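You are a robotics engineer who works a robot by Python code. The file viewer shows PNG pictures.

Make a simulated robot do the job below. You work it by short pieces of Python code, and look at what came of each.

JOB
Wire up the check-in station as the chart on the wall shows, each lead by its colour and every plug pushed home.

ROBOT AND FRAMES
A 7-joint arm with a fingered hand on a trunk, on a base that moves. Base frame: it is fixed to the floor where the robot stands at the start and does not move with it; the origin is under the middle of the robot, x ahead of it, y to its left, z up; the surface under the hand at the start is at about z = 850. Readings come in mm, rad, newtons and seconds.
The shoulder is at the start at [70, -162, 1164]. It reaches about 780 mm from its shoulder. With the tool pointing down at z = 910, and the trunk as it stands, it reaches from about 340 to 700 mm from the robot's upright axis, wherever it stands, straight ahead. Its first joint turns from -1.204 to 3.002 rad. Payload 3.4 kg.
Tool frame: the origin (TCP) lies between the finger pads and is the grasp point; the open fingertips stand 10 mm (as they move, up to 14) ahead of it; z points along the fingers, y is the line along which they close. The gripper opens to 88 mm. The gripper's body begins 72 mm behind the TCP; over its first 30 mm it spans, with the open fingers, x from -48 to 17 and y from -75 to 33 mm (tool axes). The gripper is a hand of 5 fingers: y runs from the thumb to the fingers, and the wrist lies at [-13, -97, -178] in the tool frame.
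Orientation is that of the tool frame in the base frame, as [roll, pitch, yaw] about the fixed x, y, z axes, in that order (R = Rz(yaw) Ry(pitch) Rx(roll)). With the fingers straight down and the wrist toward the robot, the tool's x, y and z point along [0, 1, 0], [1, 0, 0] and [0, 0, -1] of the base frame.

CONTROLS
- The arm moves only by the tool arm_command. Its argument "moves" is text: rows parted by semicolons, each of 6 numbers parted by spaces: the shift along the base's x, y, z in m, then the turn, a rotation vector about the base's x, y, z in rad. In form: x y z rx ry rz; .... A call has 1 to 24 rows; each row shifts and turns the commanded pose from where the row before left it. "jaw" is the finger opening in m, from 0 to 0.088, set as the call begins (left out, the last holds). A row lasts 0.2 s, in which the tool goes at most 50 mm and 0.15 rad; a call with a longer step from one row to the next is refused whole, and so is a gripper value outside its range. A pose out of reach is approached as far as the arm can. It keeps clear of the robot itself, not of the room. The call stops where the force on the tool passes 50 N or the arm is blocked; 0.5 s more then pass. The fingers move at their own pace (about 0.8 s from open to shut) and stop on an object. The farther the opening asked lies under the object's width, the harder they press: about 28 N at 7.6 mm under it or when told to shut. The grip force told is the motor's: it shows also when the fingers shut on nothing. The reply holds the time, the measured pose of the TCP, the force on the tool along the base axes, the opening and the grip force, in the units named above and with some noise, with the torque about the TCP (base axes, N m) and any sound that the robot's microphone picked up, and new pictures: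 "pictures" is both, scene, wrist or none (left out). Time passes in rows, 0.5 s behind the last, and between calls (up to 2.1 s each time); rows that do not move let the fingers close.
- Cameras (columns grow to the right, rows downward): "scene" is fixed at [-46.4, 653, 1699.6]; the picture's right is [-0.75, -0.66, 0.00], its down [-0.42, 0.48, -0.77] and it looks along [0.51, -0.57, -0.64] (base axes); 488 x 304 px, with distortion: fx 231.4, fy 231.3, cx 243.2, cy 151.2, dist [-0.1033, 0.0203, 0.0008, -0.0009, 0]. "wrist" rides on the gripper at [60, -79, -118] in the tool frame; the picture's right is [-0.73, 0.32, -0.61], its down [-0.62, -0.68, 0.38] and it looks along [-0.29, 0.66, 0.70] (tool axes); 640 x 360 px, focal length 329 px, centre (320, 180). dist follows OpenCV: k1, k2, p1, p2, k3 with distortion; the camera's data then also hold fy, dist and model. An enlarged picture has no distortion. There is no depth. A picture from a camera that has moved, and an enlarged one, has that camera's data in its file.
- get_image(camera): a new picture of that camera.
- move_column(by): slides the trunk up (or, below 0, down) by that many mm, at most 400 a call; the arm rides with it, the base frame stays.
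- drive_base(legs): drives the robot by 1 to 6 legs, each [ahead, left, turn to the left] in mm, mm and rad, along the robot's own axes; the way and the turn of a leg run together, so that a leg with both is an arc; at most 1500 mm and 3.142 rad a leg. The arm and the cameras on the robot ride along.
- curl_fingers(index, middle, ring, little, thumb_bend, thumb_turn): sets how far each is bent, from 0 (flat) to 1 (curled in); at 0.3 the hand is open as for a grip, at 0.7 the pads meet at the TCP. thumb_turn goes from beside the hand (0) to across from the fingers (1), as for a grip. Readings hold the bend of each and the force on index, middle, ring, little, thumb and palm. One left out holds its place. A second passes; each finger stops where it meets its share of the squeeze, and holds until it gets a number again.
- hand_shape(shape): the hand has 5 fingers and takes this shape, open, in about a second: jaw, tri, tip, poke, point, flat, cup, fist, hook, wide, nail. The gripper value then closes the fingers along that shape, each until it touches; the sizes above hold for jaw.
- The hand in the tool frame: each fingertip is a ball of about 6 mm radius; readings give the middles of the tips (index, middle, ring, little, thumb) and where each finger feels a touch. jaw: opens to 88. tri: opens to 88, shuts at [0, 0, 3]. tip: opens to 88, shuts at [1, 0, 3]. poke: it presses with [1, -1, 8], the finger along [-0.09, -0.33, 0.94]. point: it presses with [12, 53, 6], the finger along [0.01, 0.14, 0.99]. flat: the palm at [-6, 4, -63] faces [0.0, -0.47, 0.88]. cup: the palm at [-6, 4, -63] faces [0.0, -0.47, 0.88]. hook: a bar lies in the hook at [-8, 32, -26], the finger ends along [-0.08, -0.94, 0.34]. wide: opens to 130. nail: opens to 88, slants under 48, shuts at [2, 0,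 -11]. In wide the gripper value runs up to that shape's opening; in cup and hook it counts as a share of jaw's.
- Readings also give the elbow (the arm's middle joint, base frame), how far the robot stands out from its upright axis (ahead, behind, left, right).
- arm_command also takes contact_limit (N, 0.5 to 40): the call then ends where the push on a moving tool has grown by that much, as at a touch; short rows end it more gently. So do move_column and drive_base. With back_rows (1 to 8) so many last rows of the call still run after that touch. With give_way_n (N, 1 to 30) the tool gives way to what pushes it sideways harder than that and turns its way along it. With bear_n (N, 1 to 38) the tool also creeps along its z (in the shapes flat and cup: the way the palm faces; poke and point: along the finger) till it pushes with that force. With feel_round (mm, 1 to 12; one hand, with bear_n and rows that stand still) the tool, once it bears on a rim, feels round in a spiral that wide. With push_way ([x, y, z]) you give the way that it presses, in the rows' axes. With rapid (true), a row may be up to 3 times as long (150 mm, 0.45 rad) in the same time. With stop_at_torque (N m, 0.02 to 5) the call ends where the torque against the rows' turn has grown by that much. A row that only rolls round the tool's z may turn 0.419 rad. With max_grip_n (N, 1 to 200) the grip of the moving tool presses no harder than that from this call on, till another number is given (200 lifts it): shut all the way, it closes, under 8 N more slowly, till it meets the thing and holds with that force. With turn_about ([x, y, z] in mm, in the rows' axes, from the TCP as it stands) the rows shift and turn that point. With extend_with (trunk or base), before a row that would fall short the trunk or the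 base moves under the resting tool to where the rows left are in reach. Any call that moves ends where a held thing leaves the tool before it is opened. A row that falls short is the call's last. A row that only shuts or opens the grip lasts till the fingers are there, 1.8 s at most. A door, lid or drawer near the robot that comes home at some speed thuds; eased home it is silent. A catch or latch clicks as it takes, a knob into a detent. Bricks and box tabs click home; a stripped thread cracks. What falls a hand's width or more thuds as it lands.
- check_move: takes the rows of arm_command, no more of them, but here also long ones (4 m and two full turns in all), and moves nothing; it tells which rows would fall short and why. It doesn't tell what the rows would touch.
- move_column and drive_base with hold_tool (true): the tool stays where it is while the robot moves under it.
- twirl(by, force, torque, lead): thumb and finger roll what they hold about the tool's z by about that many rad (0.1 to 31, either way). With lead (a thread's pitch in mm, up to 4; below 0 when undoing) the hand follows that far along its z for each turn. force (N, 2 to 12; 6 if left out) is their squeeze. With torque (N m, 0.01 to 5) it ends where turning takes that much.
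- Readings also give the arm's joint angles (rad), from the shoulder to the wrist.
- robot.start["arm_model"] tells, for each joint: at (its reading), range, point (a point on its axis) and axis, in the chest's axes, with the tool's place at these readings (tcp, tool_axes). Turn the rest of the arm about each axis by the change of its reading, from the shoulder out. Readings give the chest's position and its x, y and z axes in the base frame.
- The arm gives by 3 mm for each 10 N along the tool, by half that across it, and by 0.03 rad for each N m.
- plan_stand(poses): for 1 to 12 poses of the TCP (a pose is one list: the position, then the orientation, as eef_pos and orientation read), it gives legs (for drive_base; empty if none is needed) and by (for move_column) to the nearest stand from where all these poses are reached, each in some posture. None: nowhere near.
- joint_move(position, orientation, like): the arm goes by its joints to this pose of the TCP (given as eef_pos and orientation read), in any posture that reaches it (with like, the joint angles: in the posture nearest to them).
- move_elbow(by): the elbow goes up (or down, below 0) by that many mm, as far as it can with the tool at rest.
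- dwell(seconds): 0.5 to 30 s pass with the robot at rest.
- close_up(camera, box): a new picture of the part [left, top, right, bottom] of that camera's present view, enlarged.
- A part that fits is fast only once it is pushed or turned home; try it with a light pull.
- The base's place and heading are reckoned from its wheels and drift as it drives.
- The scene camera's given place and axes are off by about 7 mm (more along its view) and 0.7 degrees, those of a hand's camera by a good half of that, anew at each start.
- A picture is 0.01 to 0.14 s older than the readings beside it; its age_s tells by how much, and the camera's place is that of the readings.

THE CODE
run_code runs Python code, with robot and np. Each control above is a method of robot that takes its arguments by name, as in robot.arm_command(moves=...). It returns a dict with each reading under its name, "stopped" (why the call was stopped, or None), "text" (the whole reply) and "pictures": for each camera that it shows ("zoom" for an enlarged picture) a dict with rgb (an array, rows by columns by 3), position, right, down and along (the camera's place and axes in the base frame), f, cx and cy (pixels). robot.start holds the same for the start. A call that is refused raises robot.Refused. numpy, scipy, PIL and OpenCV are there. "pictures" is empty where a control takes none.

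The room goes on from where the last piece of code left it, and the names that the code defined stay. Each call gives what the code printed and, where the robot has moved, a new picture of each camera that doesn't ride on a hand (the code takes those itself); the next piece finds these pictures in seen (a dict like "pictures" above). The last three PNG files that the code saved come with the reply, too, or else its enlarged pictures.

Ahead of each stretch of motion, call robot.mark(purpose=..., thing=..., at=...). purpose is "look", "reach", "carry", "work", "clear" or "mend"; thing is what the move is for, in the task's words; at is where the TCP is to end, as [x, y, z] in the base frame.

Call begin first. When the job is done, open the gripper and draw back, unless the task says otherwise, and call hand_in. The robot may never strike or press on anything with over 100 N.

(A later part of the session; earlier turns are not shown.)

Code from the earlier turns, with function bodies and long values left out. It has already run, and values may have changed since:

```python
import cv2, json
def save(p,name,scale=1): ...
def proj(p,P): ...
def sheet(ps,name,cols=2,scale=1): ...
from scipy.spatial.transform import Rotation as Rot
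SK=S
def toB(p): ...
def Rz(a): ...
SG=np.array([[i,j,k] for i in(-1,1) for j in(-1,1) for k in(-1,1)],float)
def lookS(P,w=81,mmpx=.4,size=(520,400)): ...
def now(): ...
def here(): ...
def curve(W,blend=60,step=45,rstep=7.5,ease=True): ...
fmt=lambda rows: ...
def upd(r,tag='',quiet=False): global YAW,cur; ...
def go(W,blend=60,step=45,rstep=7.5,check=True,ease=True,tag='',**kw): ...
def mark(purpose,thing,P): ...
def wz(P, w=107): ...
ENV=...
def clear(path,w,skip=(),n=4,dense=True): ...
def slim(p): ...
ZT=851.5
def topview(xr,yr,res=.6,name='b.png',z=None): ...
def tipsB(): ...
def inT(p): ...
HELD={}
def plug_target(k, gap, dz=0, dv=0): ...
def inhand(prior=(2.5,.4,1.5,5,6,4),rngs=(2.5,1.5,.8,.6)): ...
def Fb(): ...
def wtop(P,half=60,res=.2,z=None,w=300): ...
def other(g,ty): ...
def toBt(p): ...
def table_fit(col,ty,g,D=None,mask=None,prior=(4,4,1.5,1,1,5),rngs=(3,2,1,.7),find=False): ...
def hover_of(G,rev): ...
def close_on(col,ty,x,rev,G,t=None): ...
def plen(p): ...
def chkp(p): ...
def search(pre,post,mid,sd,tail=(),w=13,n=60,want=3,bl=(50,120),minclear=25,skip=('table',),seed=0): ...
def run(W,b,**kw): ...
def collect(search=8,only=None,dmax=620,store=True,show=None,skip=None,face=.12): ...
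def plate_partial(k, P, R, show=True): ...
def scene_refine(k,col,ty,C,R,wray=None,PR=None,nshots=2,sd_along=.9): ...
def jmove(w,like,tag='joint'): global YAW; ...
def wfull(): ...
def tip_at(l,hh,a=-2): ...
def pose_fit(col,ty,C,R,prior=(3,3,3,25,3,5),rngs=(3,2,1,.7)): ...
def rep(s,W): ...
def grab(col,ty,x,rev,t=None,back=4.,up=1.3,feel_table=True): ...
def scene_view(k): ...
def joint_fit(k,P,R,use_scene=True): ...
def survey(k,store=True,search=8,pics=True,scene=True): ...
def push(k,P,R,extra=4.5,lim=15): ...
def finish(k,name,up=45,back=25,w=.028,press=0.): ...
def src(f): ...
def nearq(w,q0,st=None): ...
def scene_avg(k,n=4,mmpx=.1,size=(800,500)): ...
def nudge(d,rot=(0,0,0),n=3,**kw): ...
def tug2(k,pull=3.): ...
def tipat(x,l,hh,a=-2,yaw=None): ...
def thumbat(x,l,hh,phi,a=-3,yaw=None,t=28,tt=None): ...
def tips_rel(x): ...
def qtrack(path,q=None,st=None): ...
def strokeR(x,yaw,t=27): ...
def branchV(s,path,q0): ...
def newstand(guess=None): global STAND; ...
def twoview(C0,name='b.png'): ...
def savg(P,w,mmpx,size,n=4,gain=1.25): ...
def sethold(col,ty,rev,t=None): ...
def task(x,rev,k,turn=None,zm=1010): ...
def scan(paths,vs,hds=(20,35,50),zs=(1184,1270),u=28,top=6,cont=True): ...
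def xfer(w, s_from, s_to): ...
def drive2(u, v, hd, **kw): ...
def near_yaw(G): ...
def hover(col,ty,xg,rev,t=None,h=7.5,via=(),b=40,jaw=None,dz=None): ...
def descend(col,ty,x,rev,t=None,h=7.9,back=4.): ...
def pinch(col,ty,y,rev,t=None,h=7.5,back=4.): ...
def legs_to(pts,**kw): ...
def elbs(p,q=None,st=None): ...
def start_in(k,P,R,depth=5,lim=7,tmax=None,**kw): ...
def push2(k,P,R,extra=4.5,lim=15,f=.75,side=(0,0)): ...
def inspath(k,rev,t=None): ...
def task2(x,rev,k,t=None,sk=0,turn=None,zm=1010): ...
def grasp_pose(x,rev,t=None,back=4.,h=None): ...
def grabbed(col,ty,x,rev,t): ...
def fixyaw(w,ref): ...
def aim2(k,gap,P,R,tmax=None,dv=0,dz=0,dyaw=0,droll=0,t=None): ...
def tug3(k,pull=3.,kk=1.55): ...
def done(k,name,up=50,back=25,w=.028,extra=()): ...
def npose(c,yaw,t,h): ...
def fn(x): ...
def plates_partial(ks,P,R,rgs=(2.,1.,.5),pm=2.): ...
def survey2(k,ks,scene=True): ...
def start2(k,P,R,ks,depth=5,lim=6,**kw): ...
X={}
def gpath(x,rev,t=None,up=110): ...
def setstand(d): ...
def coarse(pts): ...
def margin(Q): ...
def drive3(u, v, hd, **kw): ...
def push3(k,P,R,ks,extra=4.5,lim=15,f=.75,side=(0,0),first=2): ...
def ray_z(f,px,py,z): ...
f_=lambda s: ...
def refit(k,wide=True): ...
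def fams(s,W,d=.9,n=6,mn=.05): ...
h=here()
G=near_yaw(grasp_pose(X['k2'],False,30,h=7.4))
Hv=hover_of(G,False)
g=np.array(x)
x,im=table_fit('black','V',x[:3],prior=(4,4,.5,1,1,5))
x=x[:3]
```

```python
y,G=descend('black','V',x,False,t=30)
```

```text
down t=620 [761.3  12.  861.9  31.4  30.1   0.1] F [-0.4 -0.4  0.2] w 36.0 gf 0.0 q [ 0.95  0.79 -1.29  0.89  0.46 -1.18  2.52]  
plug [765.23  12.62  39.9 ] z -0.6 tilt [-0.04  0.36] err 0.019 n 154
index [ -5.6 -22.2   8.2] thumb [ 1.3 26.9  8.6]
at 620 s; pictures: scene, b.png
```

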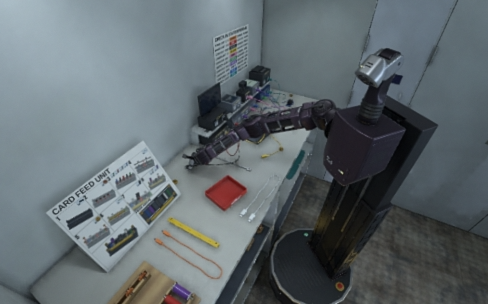

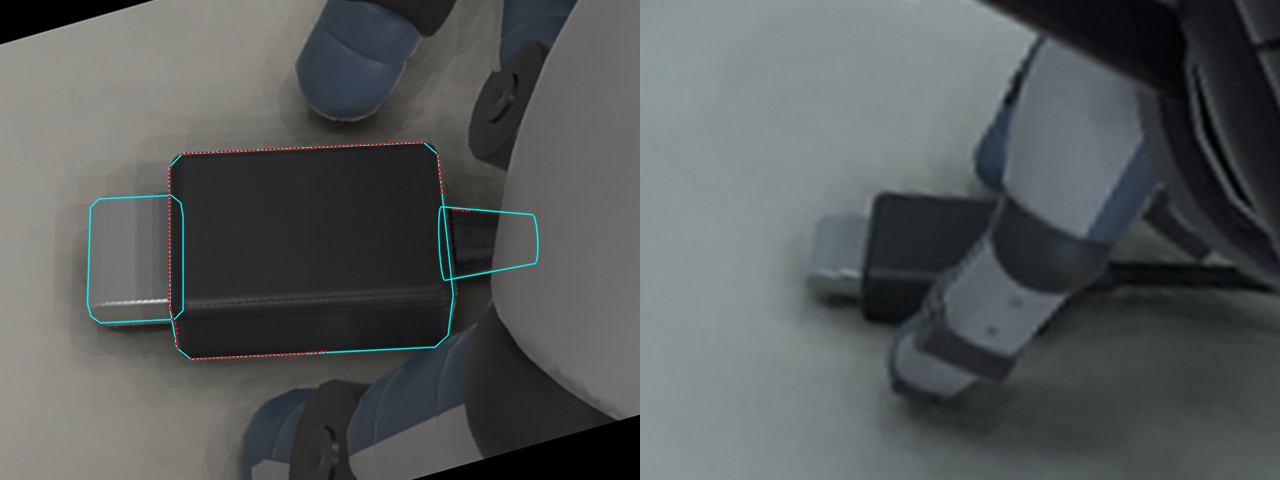

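```python
pinch('black','V',y,False,t=30,h=6.9,back=4.5)
```

```text
grip t=621 [761.2   7.8 861.1  30.8  30.    0. ] F [-0.1 -0.5  0.2] w 16.9 gf 17.9 q [ 0.95  0.8  -1.29  0.9   0.46 -1.18  2.53]  mean force: [0.11, 0.05, -0.12] | touch: [[-0.5, 9.2, 3.3], -, -, -, [1.0, -11.3, 3.4]]
in hand: ball [-5.52 -0.53 -0.24] rpy [ 5.72 -0.32  6.53] scale 2.5 sd [0.03 0.34 0.58 1.2  0.63 0.41] err 0.036 n 148
in hand: ball [-5.56 -0.33 -0.03] rpy [ 7.3  -0.49  6.71] scale 2.9 sd [0.03 0.36 0.49 1.14 0.57 0.44] err 0.041 n 143
[-0.5, 11.8, 3.0] [0.0, -16.9, 1.8]
at 621 s; pictures: scene, b.png
```

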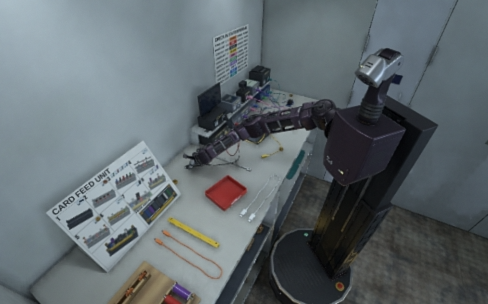

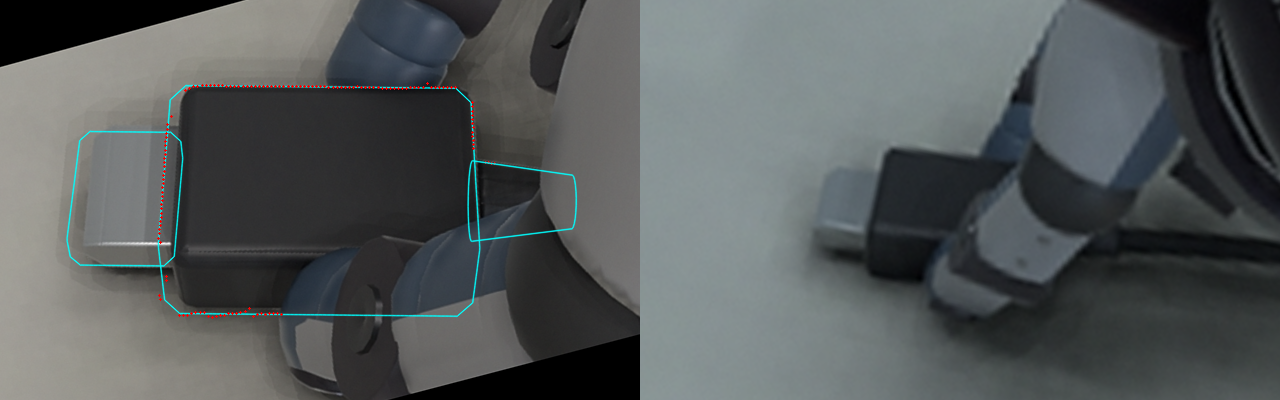

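```python
HELD['C']=HELD['C']-HELD['R'][:,0]*1.3; HELD['R']=HELD['R']@Rot.from_euler('x',-7,degrees=True).as_matrix()
im=inhand(rngs=(.8,.6,.5)); save({'rgb':im},'a.png') if False else sheet([im],'a.png',1)
h=here(); E=plug_target('cV',26,38); E[3]=(E[3]+180)%360-180; print(E)
I=np.array([plug_target('cV',g) for g in (4,-2,-9,-13)]); I[:,3]=E[3]; print(clear(np.vstack([E,I[:3]]),17,n=4))
for um,zm,ya,yb in [(650,1040,45,26),(660,1030,50,30),(640,1030,55,35)]:
    W=[h+[-2,-2,40,0,0,0],np.r_[700,-90,1005,ya,30,0],np.r_[um,-300,zm,yb,30,0],E+[-30,10,60,6,0,0],E]
    p=curve([h]+W,55,45,7.8); Q,El=elbs(np.vstack([p,I])); print(len(p),chkp(np.vstack([p,I]))[:150],Q[-1].round(2),margin(Q),clear(p[3:],17,n=2))
```

```text
in hand: ball [-4.62 -0.25  0.17] rpy [ 0.98 -0.25  6.28] scale 1.6 sd [0.04 0.34 0.58 2.66 0.67 0.41] err 0.029 n 146
[ 683.38 -483.23  916.49   -6.27   29.8    -1.  ]
[(-0.3, 'curl', 'fork1'), (11.3, 'ttip', 'comp'), (13.2, 'thumb', 'comp'), (14.1, 'curl', 'frame')]
18 every row is in reach [ 0.78  1.43 -1.94  0.77  1.26 -0.65  2.69] [1.93 0.54 0.62 0.51 1.6  0.08 0.12] [(22.0, 'itip', 'fork1'), (23.4, 'index', 'fork1')]
18 every row is in reach [ 0.77  1.43 -1.93  0.77  1.25 -0.65  2.69] [1.93 0.55 0.63 0.55 1.61 0.12 0.12] [(22.0, 'itip', 'fork1'), (23.4, 'index', 'fork1')]
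18 every row is in reach [ 0.79  1.43 -1.95  0.77  1.26 -0.65  2.69] [1.94 0.5  0.62 0.49 1.6  0.13 0.12] [(22.0, 'itip', 'fork1'), (23.4, 'index', 'fork1')]
at 621 s; pictures: scene, a.png
```

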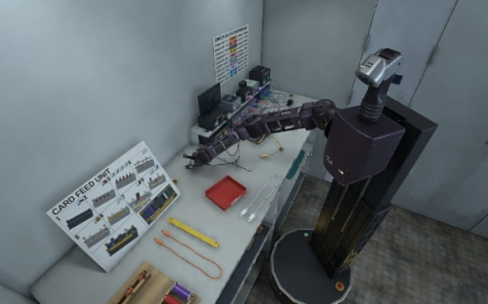

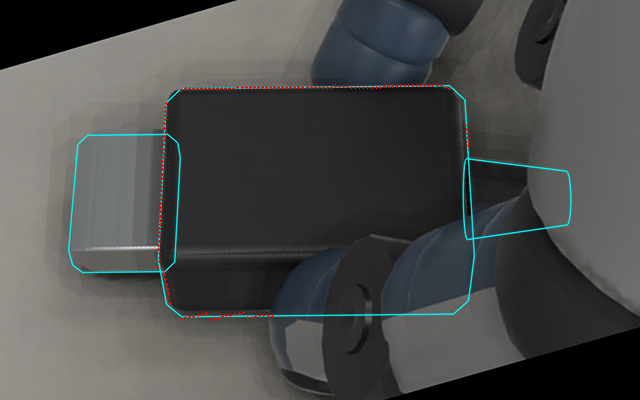

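```python
W=[h+[-2,-2,40,0,0,0],np.r_[700,-90,1005,48,30,0],np.r_[655,-300,1030,29,30,0],E+[-28,10,58,6,0,0],E+[0,2,0,0,0,0]]
mark('carry','black plug to the computer video socket',plug_target('cV',-9))
r=run(W,55,tag='carry')
inhand(prior=(2.5,.4,1.5,5,12,12),rngs=(3,2,1.2,.8,.6)); P,R=survey('cV'); cv2.imwrite('a.png',cv2.imread('b.png')); topview((290,800),(-700,100),res=.8,name='b.png')
```

```text
carry t=625 [ 683.9 -481.5  917.9   -6.5   30.    -1.3] F [ 0.6 -0.1 -0.1] w 14.7 gf 18.1 q [ 0.89  1.72 -1.86  1.26  0.91 -0.86  2.91]  touch: [[0.5, 9.4, 2.9], -, -, -, [0.9, -11.5, 1.6]]
in hand: ball [-5.09 -0.06  1.06] rpy [ 4.21 -1.85  3.85] scale 0.5 sd [0.03 0.35 0.56 1.34 0.46 0.31] err 0.019 n 147
in hand: ball [-5.08 -0.08  1.02] rpy [ 4.53 -1.81  3.65] scale 0.5 sd [0.03 0.35 0.51 1.29 0.44 0.3 ] err 0.020 n 149
plates ['cV', 'nP', 'nL']
hand by picture - by reading [-1.26 -1.51 -1.17] [0.02 0.12 0.14] rms 0.4
nose - socket [-26.44  -2.6   38.18] plug rpy [ 3.12 -1.8  -2.74]
tips [-0.5, 11.8, 3.0] [-0.1, -14.3, 2.0]
at 626 s; pictures: scene, a.png, b.png
```

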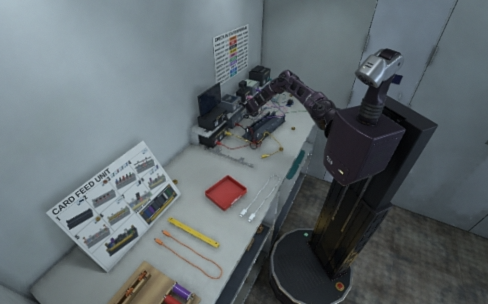

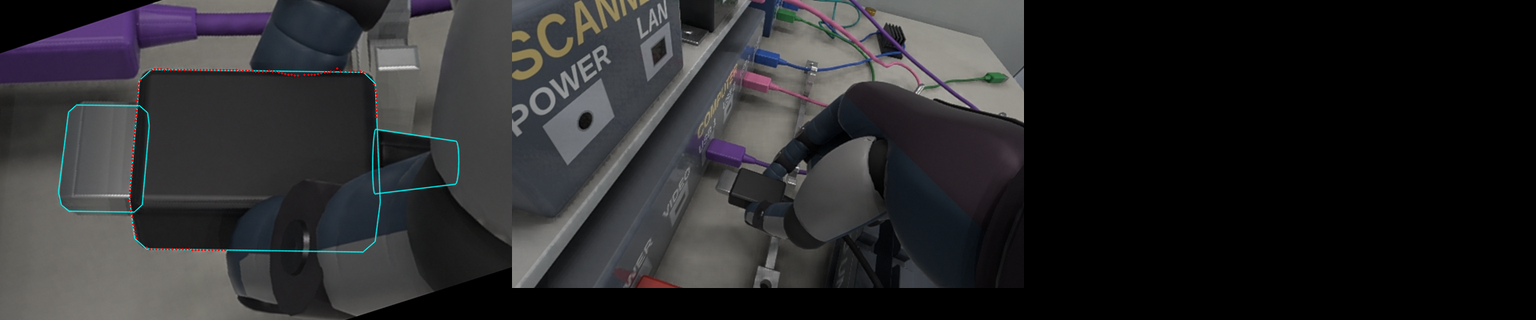

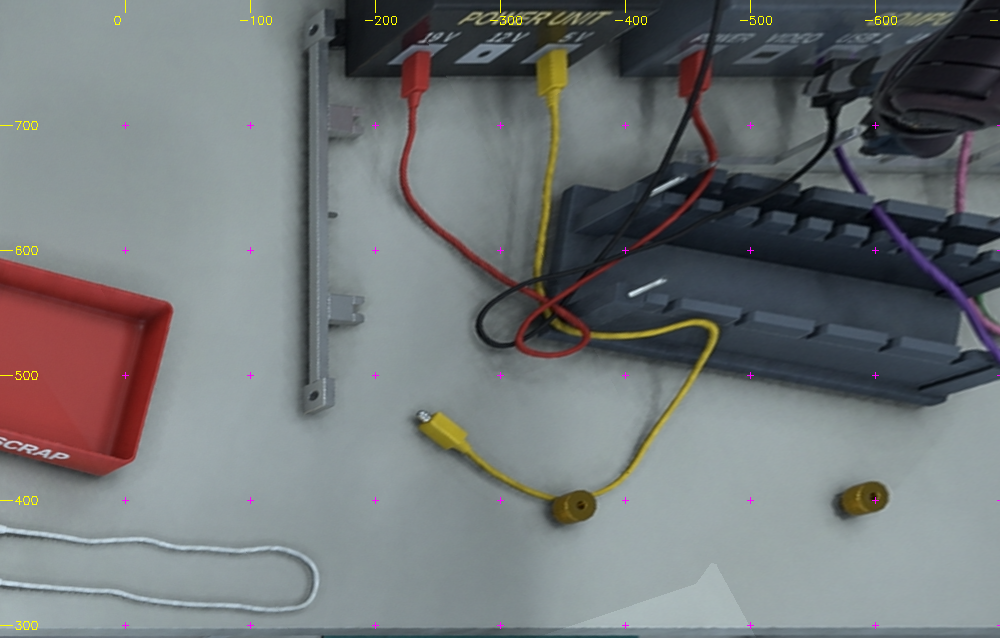

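```python
z=wz(np.r_[665,-520,893],130); zb=toB(z); save(z,'a.png')
m=inT(z)
cam=dict(slim(m)); cam['position']=P+R@m['position']
for a in('right','down','along'): cam[a]=R@m[a]
c,e,Rf=ENV['fork1']; print(c,e); print(proj(cam,c+(SG*e)@Rf.T).round())
for t in (26,30):
    for dy in (0,-4):
        for dr in (0,4,-4):
            A=np.array([aim2('cV',g,P,R,t=t,dyaw=dy,droll=dr) for g in (4,-2,-9)]); A[:,:3]+=P-now()[0]
            print(t,dy,dr,A[0,3:].round(1),[clear([a],15,n=1)[0] for a in A])
sheet([lookS(np.r_[620,-150,865],110,.3,(900,700))],'b.png',1)
```

```text
[ 665.4  -522.51  873.5 ] [ 3. 10. 22.]
[[282. 294.]
 [362. 106.]
 [258. 414.]
 [340. 234.]
 [242. 282.]
 [316.  93.]
 [215. 402.]
 [290. 219.]]
26 0 0 [-3.7 26.  -4.6] [(2.7, 'curl', 'fork1'), (3.3, 'curl', 'fork1'), (3.1, 'curl', 'fork1')]
26 0 4 [-3.7 26.  -0.6] [(0.2, 'curl', 'fork1'), (1.1, 'curl', 'fork1'), (0.8, 'curl', 'fork1')]
26 0 -4 [-3.7 26.  -8.6] [(5.2, 'curl', 'fork1'), (5.7, 'curl', 'fork1'), (5.5, 'curl', 'fork1')]
26 -4 0 [-7.7 26.  -4.6] [(6.8, 'curl', 'fork1'), (7.6, 'curl', 'fork1'), (1.3, 'cam', 'upper')]
26 -4 4 [-7.7 26.  -0.6] [(4.5, 'curl', 'fork1'), (5.4, 'curl', 'fork1'), (3.1, 'cam', 'upper')]
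26 -4 -4 [-7.7 26.  -8.6] [(9.2, 'curl', 'fork1'), (7.0, 'cam', 'upper'), (-0.0, 'cam', 'upper')]
30 0 0 [-3.7 30.  -4.6] [(0.7, 'curl', 'fork1'), (2.1, 'curl', 'fork1'), (1.4, 'curl', 'fork1')]
30 0 4 [-3.7 30.  -0.6] [(-0.8, 'curl', 'fork1'), (0.8, 'curl', 'fork1'), (0.1, 'curl', 'fork1')]
30 0 -4 [-3.7 30.  -8.6] [(2.6, 'curl', 'fork1'), (3.5, 'curl', 'fork1'), (2.9, 'curl', 'fork1')]
30 -4 0 [-7.7 30.  -4.6] [(5.4, 'curl', 'fork1'), (5.9, 'curl', 'fork1'), (7.2, 'curl', 'fork1')]
30 -4 4 [-7.7 30.  -0.6] [(3.9, 'curl', 'fork1'), (4.5, 'curl', 'fork1'), (5.9, 'curl', 'fork1')]
30 -4 -4 [-7.7 30.  -8.6] [(7.2, 'curl', 'fork1'), (7.7, 'curl', 'fork1'), (8.6, 'curl', 'fork1')]
at 626 s; pictures: a.png, b.png
```

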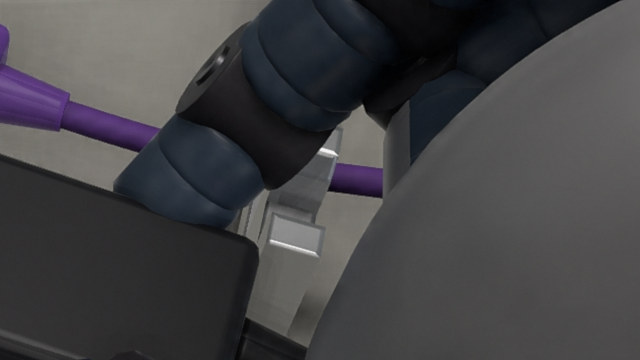

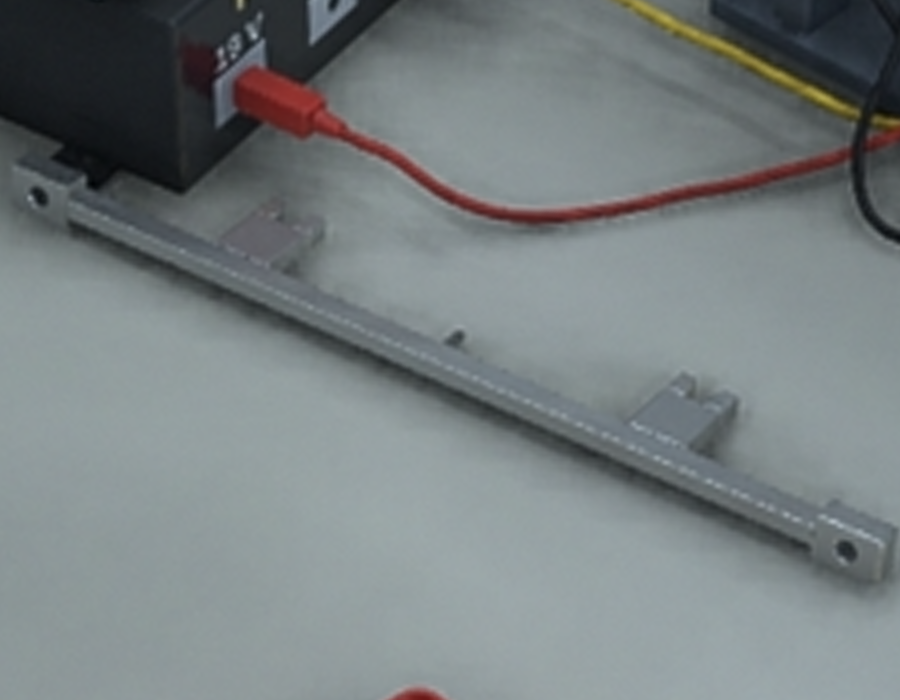

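```python
c,e,Rf=ENV['fork1']; ENV['fork1']=(c+[-2,-2,0],np.array([3.5,8.5,22]),Rf)
A=aim2('cV',4.0,P,R,droll=1.5,dyaw=-1); print(A,clear([A],15,n=2))
go([A+[-5,0,7,0,0,0],A],blend=8,step=12,tag='line up',contact_limit=4); P,R=refit('cV')
```

```text
[ 706.4  -479.72  880.6    -4.73   28.46   -3.09] [(6.9, 'curl', 'fork1'), (17.5, 'thumb', 'plugcP')]
line up t=628 [ 704.5 -480.4  881.2   -5.    28.3   -3. ] F [-0.2  0.5 -0.4] w 14.3 gf 18.3 q [ 0.83  1.54 -1.93  1.01  1.03 -0.75  2.85]  touch: [[0.9, 8.6, 2.5], -, -, -, [1.0, -11.5, 1.4]]
in hand: ball [-4.55 -0.05  0.56] rpy [5.48 0.49 2.61] scale -0.3 sd [0.03 0.35 0.5  1.03 0.47 0.31] err 0.028 n 147
in hand: ball [-4.55  0.    0.6 ] rpy [5.54 0.71 2.6 ] scale -0.2 sd [0.04 0.36 0.49 1.05 0.46 0.33] err 0.025 n 150
plates ['cV']
hand by picture - by reading [ 0.16  0.13 -0.59] [-0.03 -0.1   0.29] rms 0.4
nose - socket [-4.49  0.63  0.75] plug rpy [ 2.69  2.21 -2.28]
joint: change [ 0.1  -0.73 -1.07 -2.59  0.64 -0.57] scale 0.1 grow -0.01 dP [-0.11  0.03 -0.13] n 150 48
nose - socket [-4.59 -0.25 -0.76] plug rpy [ 0.11  2.91 -2.78]
tips [-0.5, 11.8, 3.0] [1.1, -15.1, 1.9]
at 628 s; pictures: scene, b.png
```

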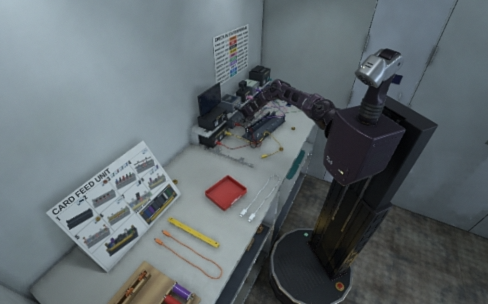

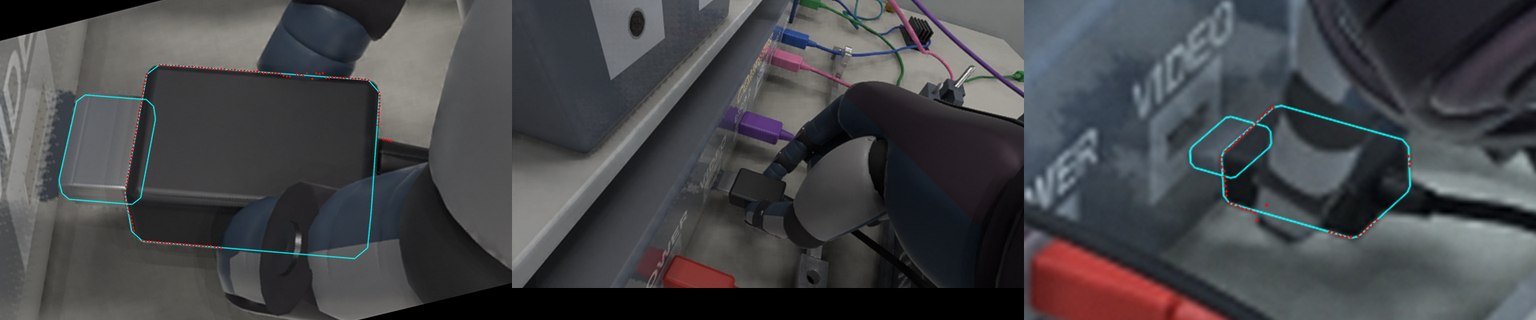

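```python
B=aim2('cV',-9,P,R,dyaw=-1.2,t=30.5); print(B,clear([B],15,n=2))
P,R=start_in('cV',P,R,depth=4.5,lim=5,dyaw=-1.2,t=30.5,dz=-.2)
```

```text
[ 717.96 -480.99  880.83   -3.6    30.5    -2.87] [(5.0, 'curl', 'fork1'), (12.4, 'ttip', 'comp')]
nose - socket [-4.59 -0.25 -0.76] plug rpy [ 0.11  2.91 -2.78]
start t=630 [ 712.4 -480.5  878.1   -3.3   30.7   -2.8] F [-2.5  0.  -0.4] w 14.3 gf 18.3 q [ 0.81  1.52 -1.94  0.99  0.98 -0.7   2.91] stopped in row 6: the force on the tool changed by as much as was asked; the commanded pose now lies on the row's line, as far along as the tool got touch: [[0.1, 9.5, 3.5], -, -, -, [-0.3, -10.6, 2.9]] | stopped in row 6: the force on the tool changed by as much as was asked; the commanded pose now lies on the row's line, as far along as the tool got
in hand: ball [-4.52  0.16  0.68] rpy [ 6.54 -3.3   4.15] scale 0.4 sd [0.05 0.35 0.53 1.12 0.39 0.3 ] err 0.018 n 147
plates []
hand by picture - by reading [-0.16 -0.28 -0.01] [0.01 0.06 0.13] rms 0.0
partial plate [9, 20, 9, 22] [-0.36 -1.38 -0.56  0.02 -0.12  0.32] sd [0.15 0.42 0.68]
nose - socket [2.31 0.03 0.18] plug rpy [ 3.57 -3.94  1.09]
joint: change [-0.    0.03  0.01 -0.73  0.04 -0.06] scale 0.2 grow 0.09 dP [-0.04  0.01 -0.04] n 146 48
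nose - socket [2.27 0.04 0.15] plug rpy [ 2.84 -3.91  1.  ]
tips [-0.5, 11.8, 3.0] [-0.2, -14.6, 2.4]
at 630 s; pictures: scene, b.png
```

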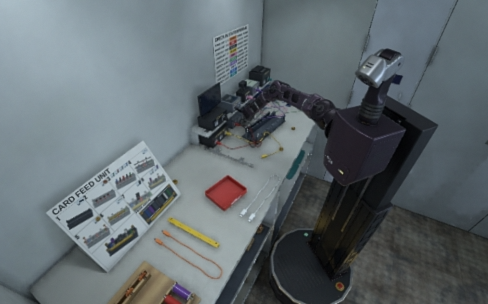

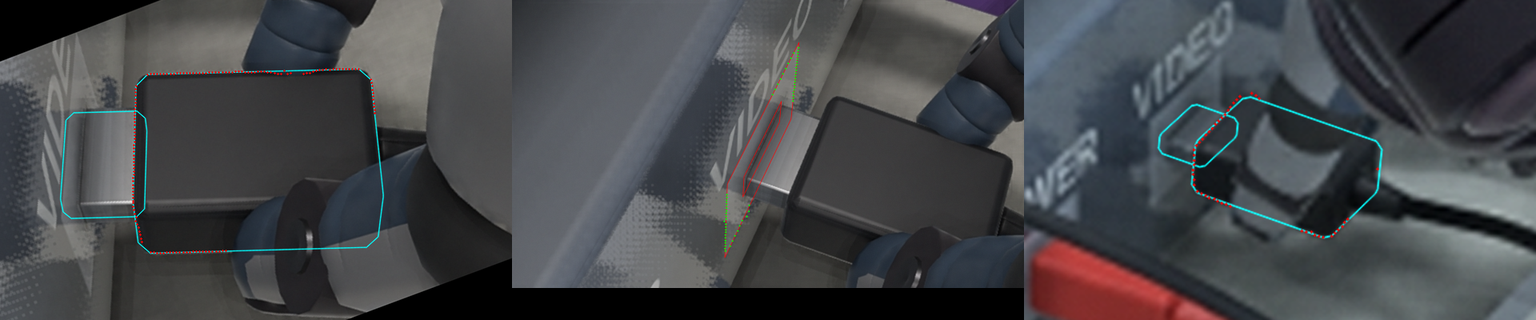

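```python
rows=nudge([1.5,0.9,1.9],n=2)+nudge([5,1.1,.4],n=4)+nudge([5,.3,0],n=4)
upd(robot.arm_command(moves=fmt(rows),contact_limit=11),'push'); P,R=survey('cV',store=False,search=5)
```

```text
push t=632 [ 715.3 -479.8  881.2   -3.4   30.6   -2.8] F [-8.3  0.6 -0.6] w 14.4 gf 18.5 q [ 0.81  1.51 -1.93  0.96  1.01 -0.7   2.87] stopped in row 9: the force on the tool changed by as much as was asked; the commanded pose now lies on the row's line, as far along as the tool got touch: [[0.0, 10.6, 3.4], -, -, -, [-1.6, -11.2, 2.1]] | stopped in row 9: the force on the tool changed by as much as was asked; the commanded pose now lies on the row's line, as far along as the tool got
in hand: ball [-3.27  0.03  1.36] rpy [6.78 2.47 4.95] scale 0.6 sd [0.03 0.36 0.48 1.01 0.41 0.29] err 0.019 n 137
plates []
hand by picture - by reading [-0.71  0.04 -0.29] [ 0.12 -0.01  0.09] rms 0.0
partial plate [10, 24, 5, 17] [ 0.81 -1.39 -3.29  0.04 -0.28  1.51] sd [0.18 0.59 0.87]
nose - socket [ 4.32  0.48 -3.08] plug rpy [4.09 1.88 1.72]
joint: change [-0.08  0.86  1.12  0.71 -0.14  0.17] scale -0.2 grow -0.14 dP [ 0.11 -0.1   0.21] n 138 39
nose - socket [ 4.36  1.22 -1.62] plug rpy [4.8  1.74 1.87]
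tips [-0.6, 13.1, 3.7] [-0.3, -13.6, 1.4]
at 633 s; pictures: scene, b.png
```

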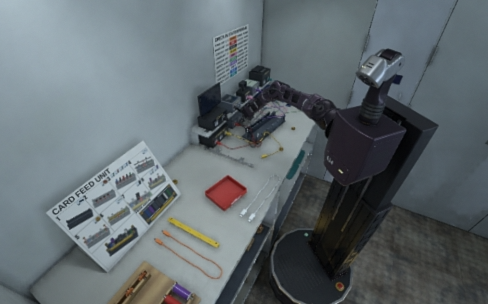

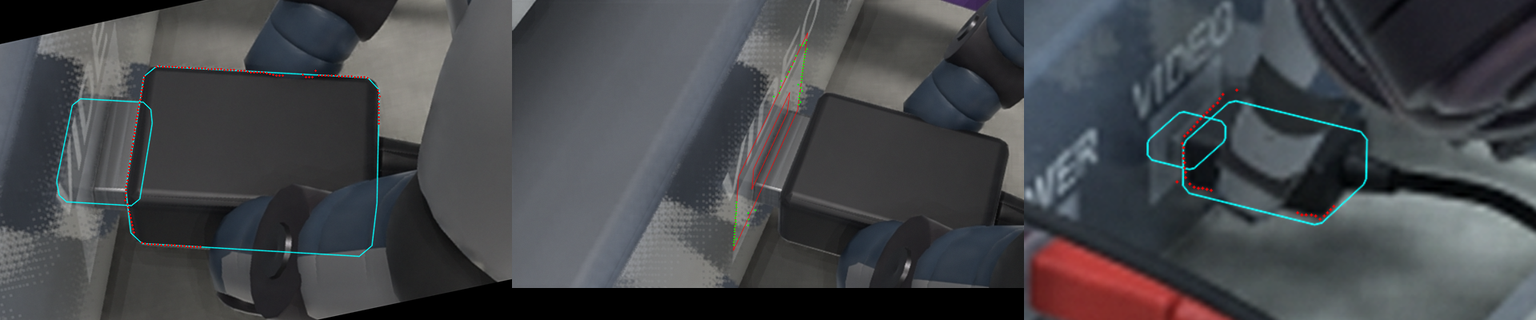

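```python
rows=nudge([1.5,0.8,-.6],n=2)+nudge([7,.4,0],n=5)
upd(robot.arm_command(moves=fmt(rows),contact_limit=9),'push'); P,R=survey('cV',store=False,search=5)
```

```text
push t=634 [ 722.3 -478.1  881.1   -3.5   30.5   -2.9] F [-15.9   1.3  -0.5] w 15.3 gf 17.9 q [ 0.8   1.48 -1.92  0.89  1.06 -0.69  2.81]  touch: [[0.7, 10.1, 3.1], -, -, -, [-1.1, -10.6, 2.0]] | heard: snap
in hand: ball [-4.05 -0.08  0.24] rpy [12.9  -0.59  6.2 ] scale 1.7 sd [0.15 0.37 0.47 2.05 0.43 0.41] err 0.055 n 132
plates []
hand by picture - by reading [-0.38 -0.64 -0.64] [ 0.07 -0.02  0.05] rms 0.0
partial plate [5, 11, 2, 10] [-1.63 -0.87  1.24  0.01  0.03  0.03] sd [0.2  0.86 1.3 ]
nose - socket [9.18 2.73 3.28] plug rpy [10.01 -1.26  2.86]
joint: change [ 0.2  -0.71 -0.81 -3.14  0.37 -0.41] scale 1.0 grow 0.15 dP [-0.18  0.01 -0.15] n 127 45
nose - socket [9.26 2.04 2.04] plug rpy [ 6.86 -0.94  2.45]
tips [-0.6, 13.1, 3.7] [-2.2, -13.9, 1.3]
at 634 s; pictures: scene, b.png
```

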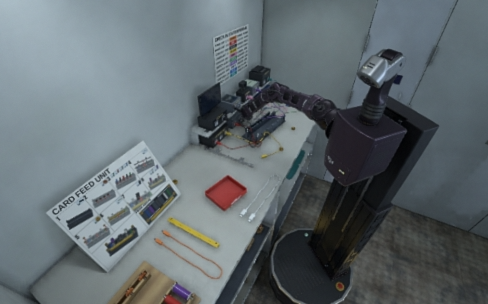

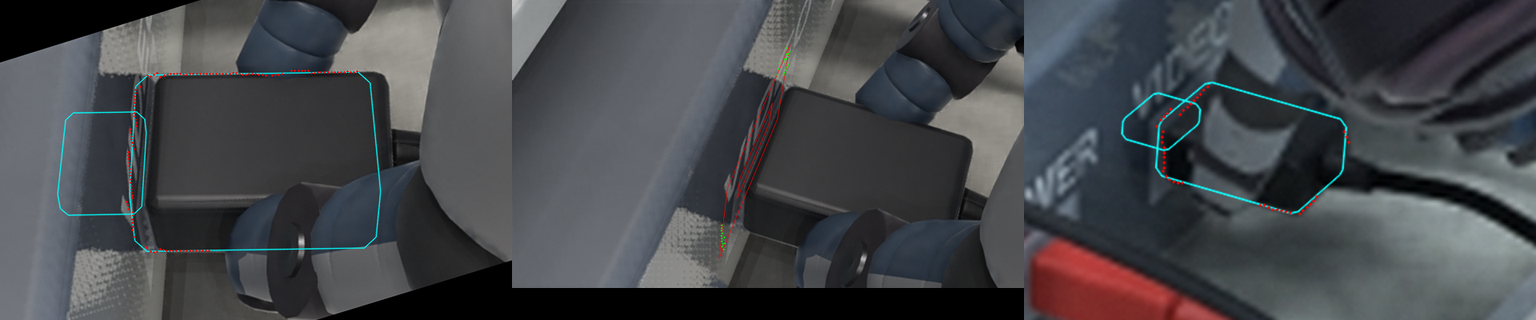

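```python
F=tug3('cV',3.5); SKEW=0
print({k:(v[0].round(1),v[1]) for k,v in ENV.items() if k.startswith('r1') or k in('rail1','pu')})
```

```text
pull t=635 [ 716.9 -476.1  879.5   -3.3   30.6   -2.8] F [ 1.2 -2.3  0.2] w 15.3 gf 18.3 q [ 0.81  1.52 -1.92  0.99  0.98 -0.71  2.9 ]  touch: [[-0.2, 9.8, 2.8], -, -, -, [3.3, -10.6, 1.7]]
pull t=636 [ 716.7 -475.8  879.1   -3.1   30.6   -2.8] F [ 4.5 -2.2 -0.2] w 15.3 gf 17.8 q [ 0.81  1.52 -1.92  1.    0.97 -0.72  2.9 ]  touch: [[-0.4, 9.7, 2.8], -, -, -, [4.7, -11.1, 2.1]]
pull 4.5 N
{'pu': (array([ 792.2, -262.5,  887.5]), array([53.6, 85.5, 35.5])), 'rail1': (array([ 620.8, -123. ,  856.5]), array([154. ,   4. ,   4.5])), 'r1f1': (array([ 546.8, -123. ,  874. ]), array([10.,  3., 22.])), 'r1f2': (array([ 694.8, -123. ,  874. ]), array([10.,  3., 22.]))}
at 636 s; pictures: scene, a.png
```

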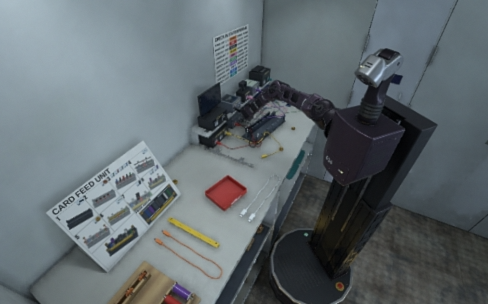

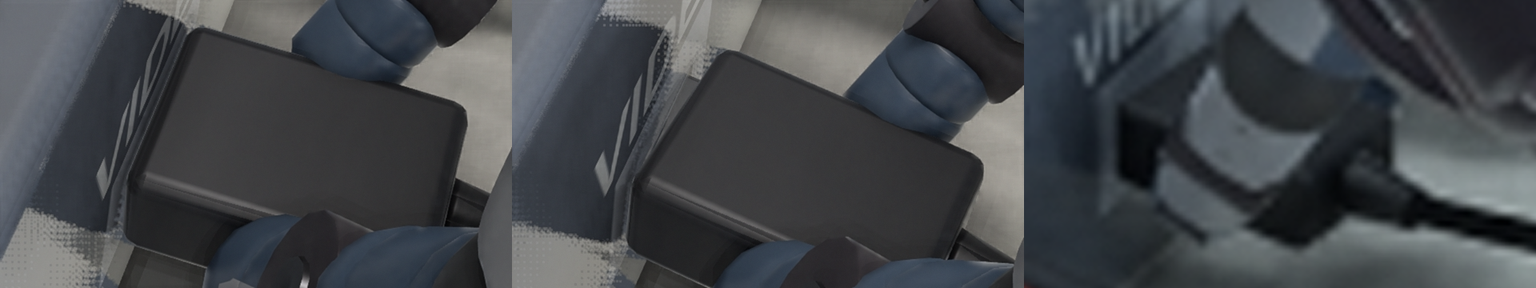

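```python
a=wz(SK['cV']-[10,0,0],107)
upd(robot.arm_command(moves=fmt(nudge([2.2,-2.6,.6],n=2)+nudge([5,0,0],n=4)),contact_limit=15),'press'); b=wz(SK['cV']-[10,0,0],107)
sheet([a,b,savg(SK['cV']-[18,0,0],25,.1,(640,360),3)],'a.png',3,.8)
```

```text
press t=637 [ 719.1 -479.9  882.    -3.3   30.6   -2.8] F [-4.2  2.3  0.6] w 14.5 gf 18.2 q [ 0.8   1.51 -1.92  0.95  1.01 -0.7   2.86]  touch: [[0.2, 10.7, 3.0], -, -, -, [-0.1, -11.1, 1.8]]
at 637 s; pictures: scene, a.png
```

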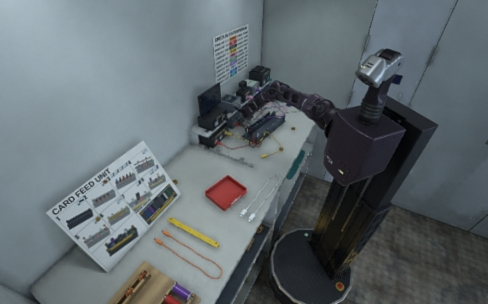

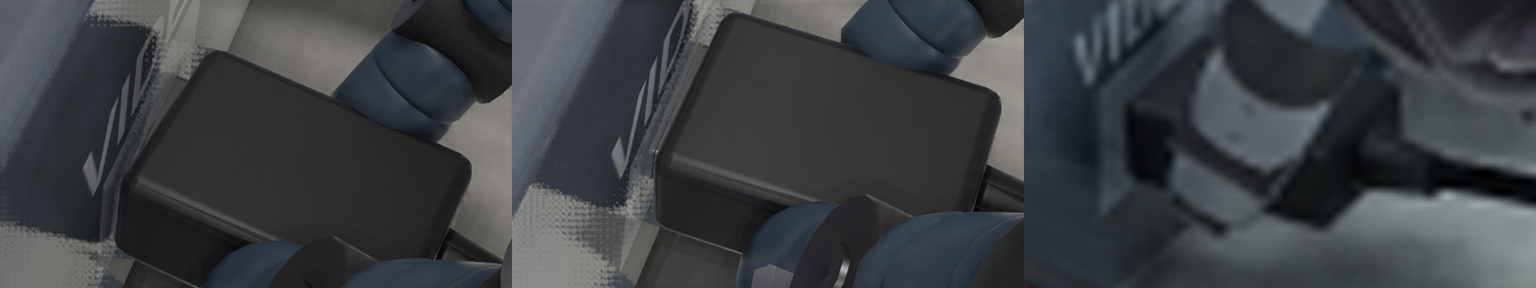

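```python
upd(robot.arm_command(moves=fmt(nudge([2,1.0,-.2],n=2)+nudge([5,0.3,0],n=4)),contact_limit=12),'press'); c=wz(SK['cV']-[10,0,0],107)
sheet([b,c,savg(SK['cV']-[18,0,0],25,.1,(640,360),3)],'a.png',3,.8)
```

```text
press t=639 [ 721.5 -480.   881.7   -3.5   30.5   -2.9] F [-14.3   0.8   1.1] w 14.6 gf 18.1 q [ 0.79  1.48 -1.92  0.89  1.06 -0.69  2.81]  touch: [[-0.3, 10.0, 3.4], -, -, -, [-1.6, -11.0, 1.7]]
at 639 s; pictures: scene, a.png
```

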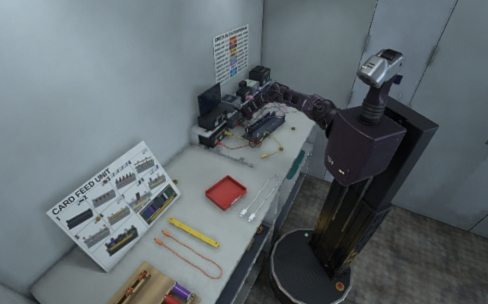

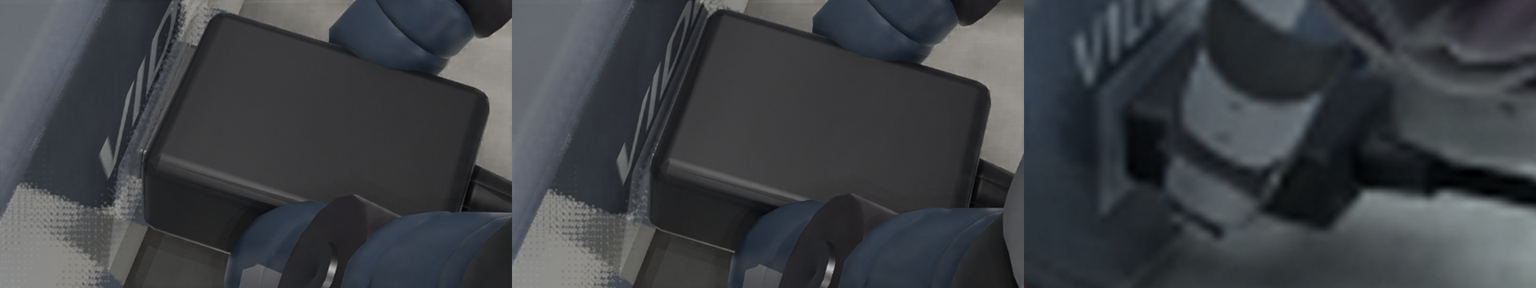

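```python
upd(robot.arm_command(moves=fmt(nudge([1.2,1.2,0],n=2)+[np.zeros(6)]+nudge([-7,-.3,0],n=3))),'square'); c=wz(SK['cV']-[10,0,0],107)
sheet([c,savg(SK['cV']-[18,0,0],25,.1,(640,360),3)],'a.png',2,.8)
```

```text
square t=640 [ 719.9 -479.2  881.3   -3.4   30.6   -3. ] F [-4.4 -1.3 -0.7] w 14.4 gf 17.6 q [ 0.8   1.5  -1.91  0.94  1.02 -0.7   2.86]  touch: [[-0.4, 10.4, 2.5], -, -, -, [0.3, -11.0, 1.8]]
at 640 s; pictures: scene, a.png
```

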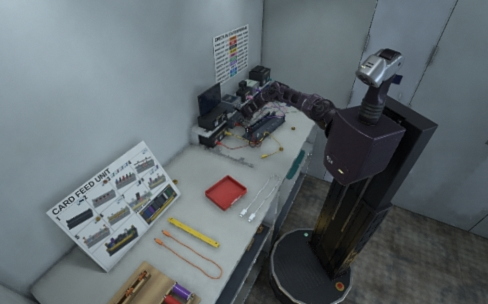

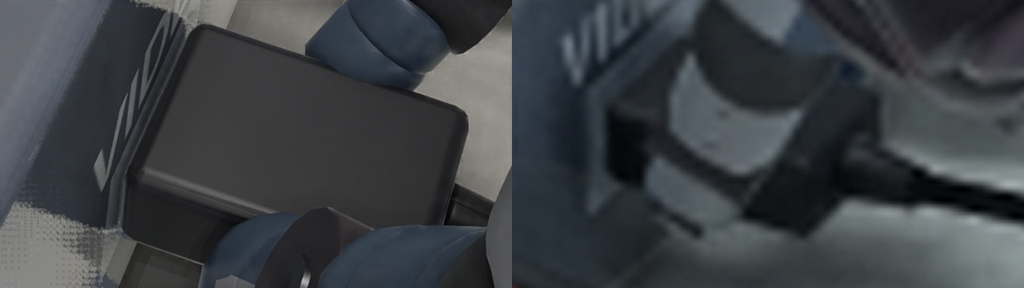

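```python
done('cV','black plug',up=70,back=35,w=.030); cv2.imwrite('a.png',cv2.imread('b.png'))
ims=[savg(np.r_[u,-160,860],30,.12,(560,420),5) for u in (770,697,622,548,475)]
sheet(ims,'b.png',3,.9)
```

```text
release t=644 [ 686.8 -479.2  950.2   -3.5   30.6   -2.9] F [-0.5  0.6 -0.1] w 31.2 gf 0.0 q [ 0.87  1.8  -1.76  1.36  0.85 -0.92  2.86]  
plates ['nP', 'nL']
hand by picture - by reading [-0.05 -0.01 -1.05] [-0.01  0.08  0.2 ] rms 0.4
cV body front - plate [ 1.5   0.04 -0.13] rpy [-9.66  3.27 -2.66] err 0.044 n 212
at 644 s; pictures: scene, a.png, b.png
```

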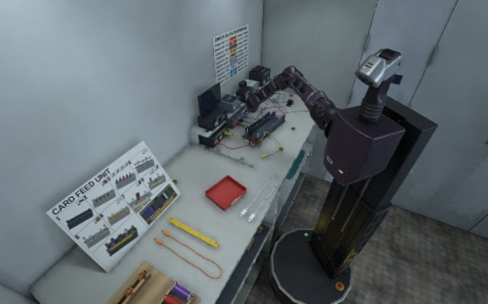

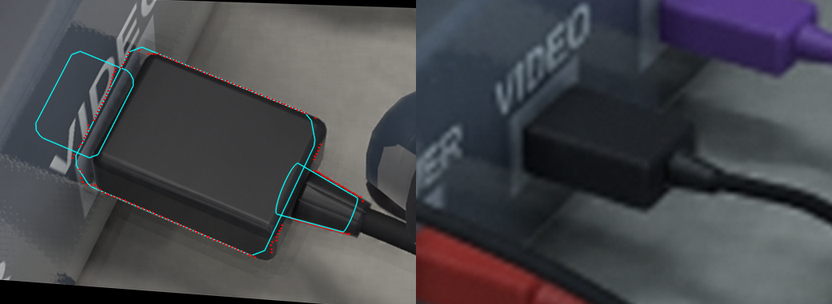

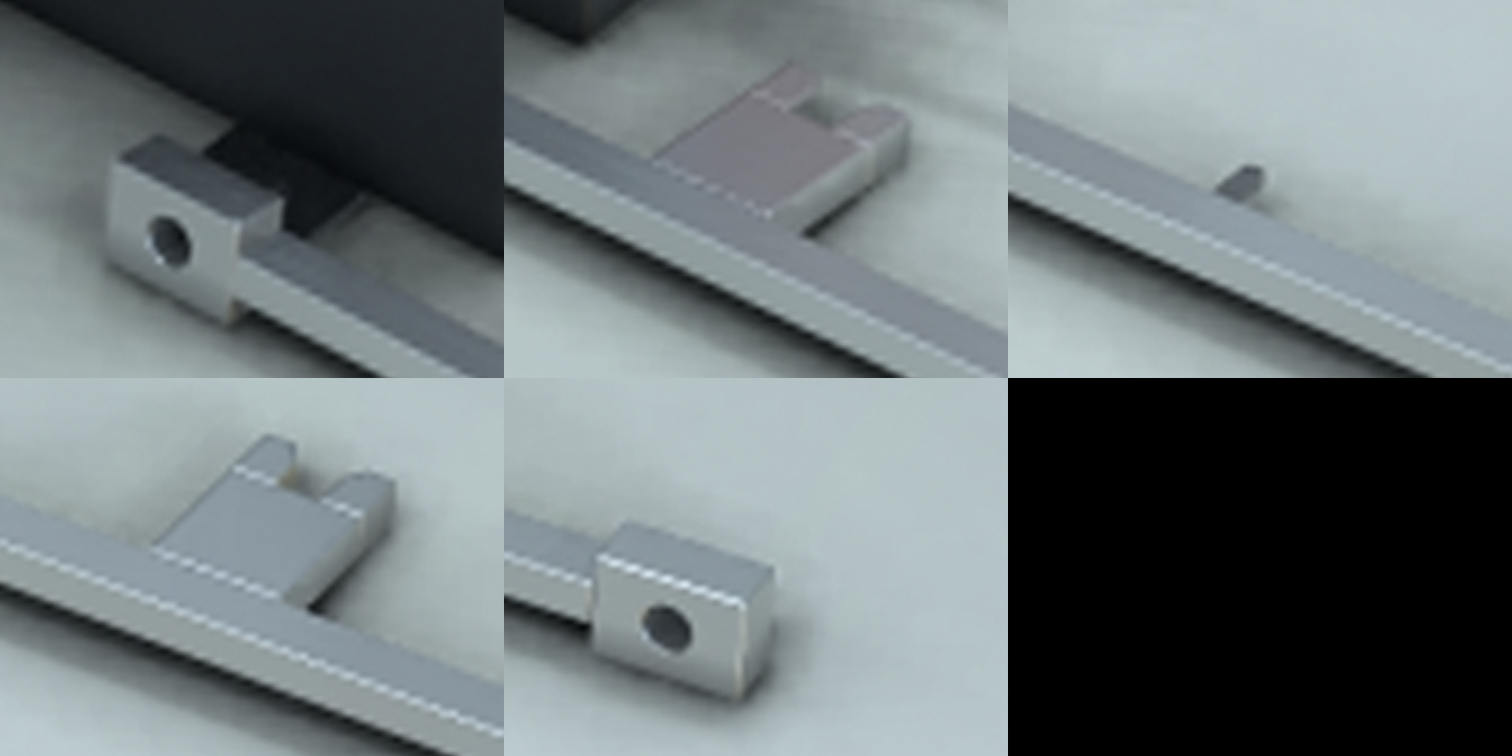

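```python
vs=[savg(np.r_[u,-160,860],30,.12,(560,420),5) for u in (548,475,770,697)]
def upz(v,px,z): return ray_z(v,px[0],px[1],z)
def upv(v,px,vv):
    d=np.array(v['along'])+np.array(v['right'])*(px[0]-v['cx'])/v['f']+np.array(v['down'])*(px[1]-v['cy'])/v['f']; p=np.array(v['position']); return p+d*(vv-p[1])/d[1]
s=1/.9
# near end block (tile 5 of the sheet: origin 504,378)
b=[((743-504)*s,(697-378)*s),((593-504)*s,(645-378)*s)]; B=[upz(vs[1],p,ZT) for p in b]; print('block foot',np.round(B,1))
for p in [((745-504)*s,(603-378)*s),((597-504)*s,(557-378)*s)]: print('top of underside',upv(vs[1],p,B[0][1]).round(1))
zt=upv(vs[1],((745-504)*s,(603-378)*s),B[0][1])[2]
print('top far',upz(vs[1],((775-504)*s,(567-378)*s),zt).round(1),upz(vs[1],((630-504)*s,(522-378)*s),zt).round(1))
print('far block foot',upz(vs[2],(230*s,323*s),ZT).round(1),upz(vs[2],(108*s,257*s),ZT).round(1))
for z in (861,863,865): print(z,'fork',[upz(vs[0],(p[0]*s,(p[1]-378)*s),z)[:2].round(1) for p in [(155,545),(280,598),(272,435),(392,478),(235,468),(362,515)]])
```

```text
block foot [[ 469.8 -144.7  851.5]
 [ 492.1 -145.2  851.5]]
top of underside [ 469.4 -144.7  868.9]
top of underside [ 491.  -144.7  868.6]
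top far [ 468.8 -152.6  868.9] [ 489.8 -152.3  868.9]
far block foot [ 760.9 -144.5  851.5] [ 782.2 -144.6  851.5]
861 fork [array([ 560.9, -156.5]), array([ 541.3, -155.6]), array([ 558. , -183.4]), array([ 539.7, -183.7]), array([ 559.1, -175.1]), array([ 539.6, -175.2])]
863 fork [array([ 559.8, -154.6]), array([ 540.2, -153.7]), array([ 556.9, -181.4]), array([ 538.6, -181.7]), array([ 558. , -173.2]), array([ 538.6, -173.3])]
865 fork [array([ 558.7, -152.7]), array([ 539.2, -151.8]), array([ 555.8, -179.5]), array([ 537.6, -179.8]), array([ 556.9, -171.3]), array([ 537.5, -171.4])]
at 644 s; pictures: 3100_zoom.png, 3101_zoom.png, 3102_zoom.png
```

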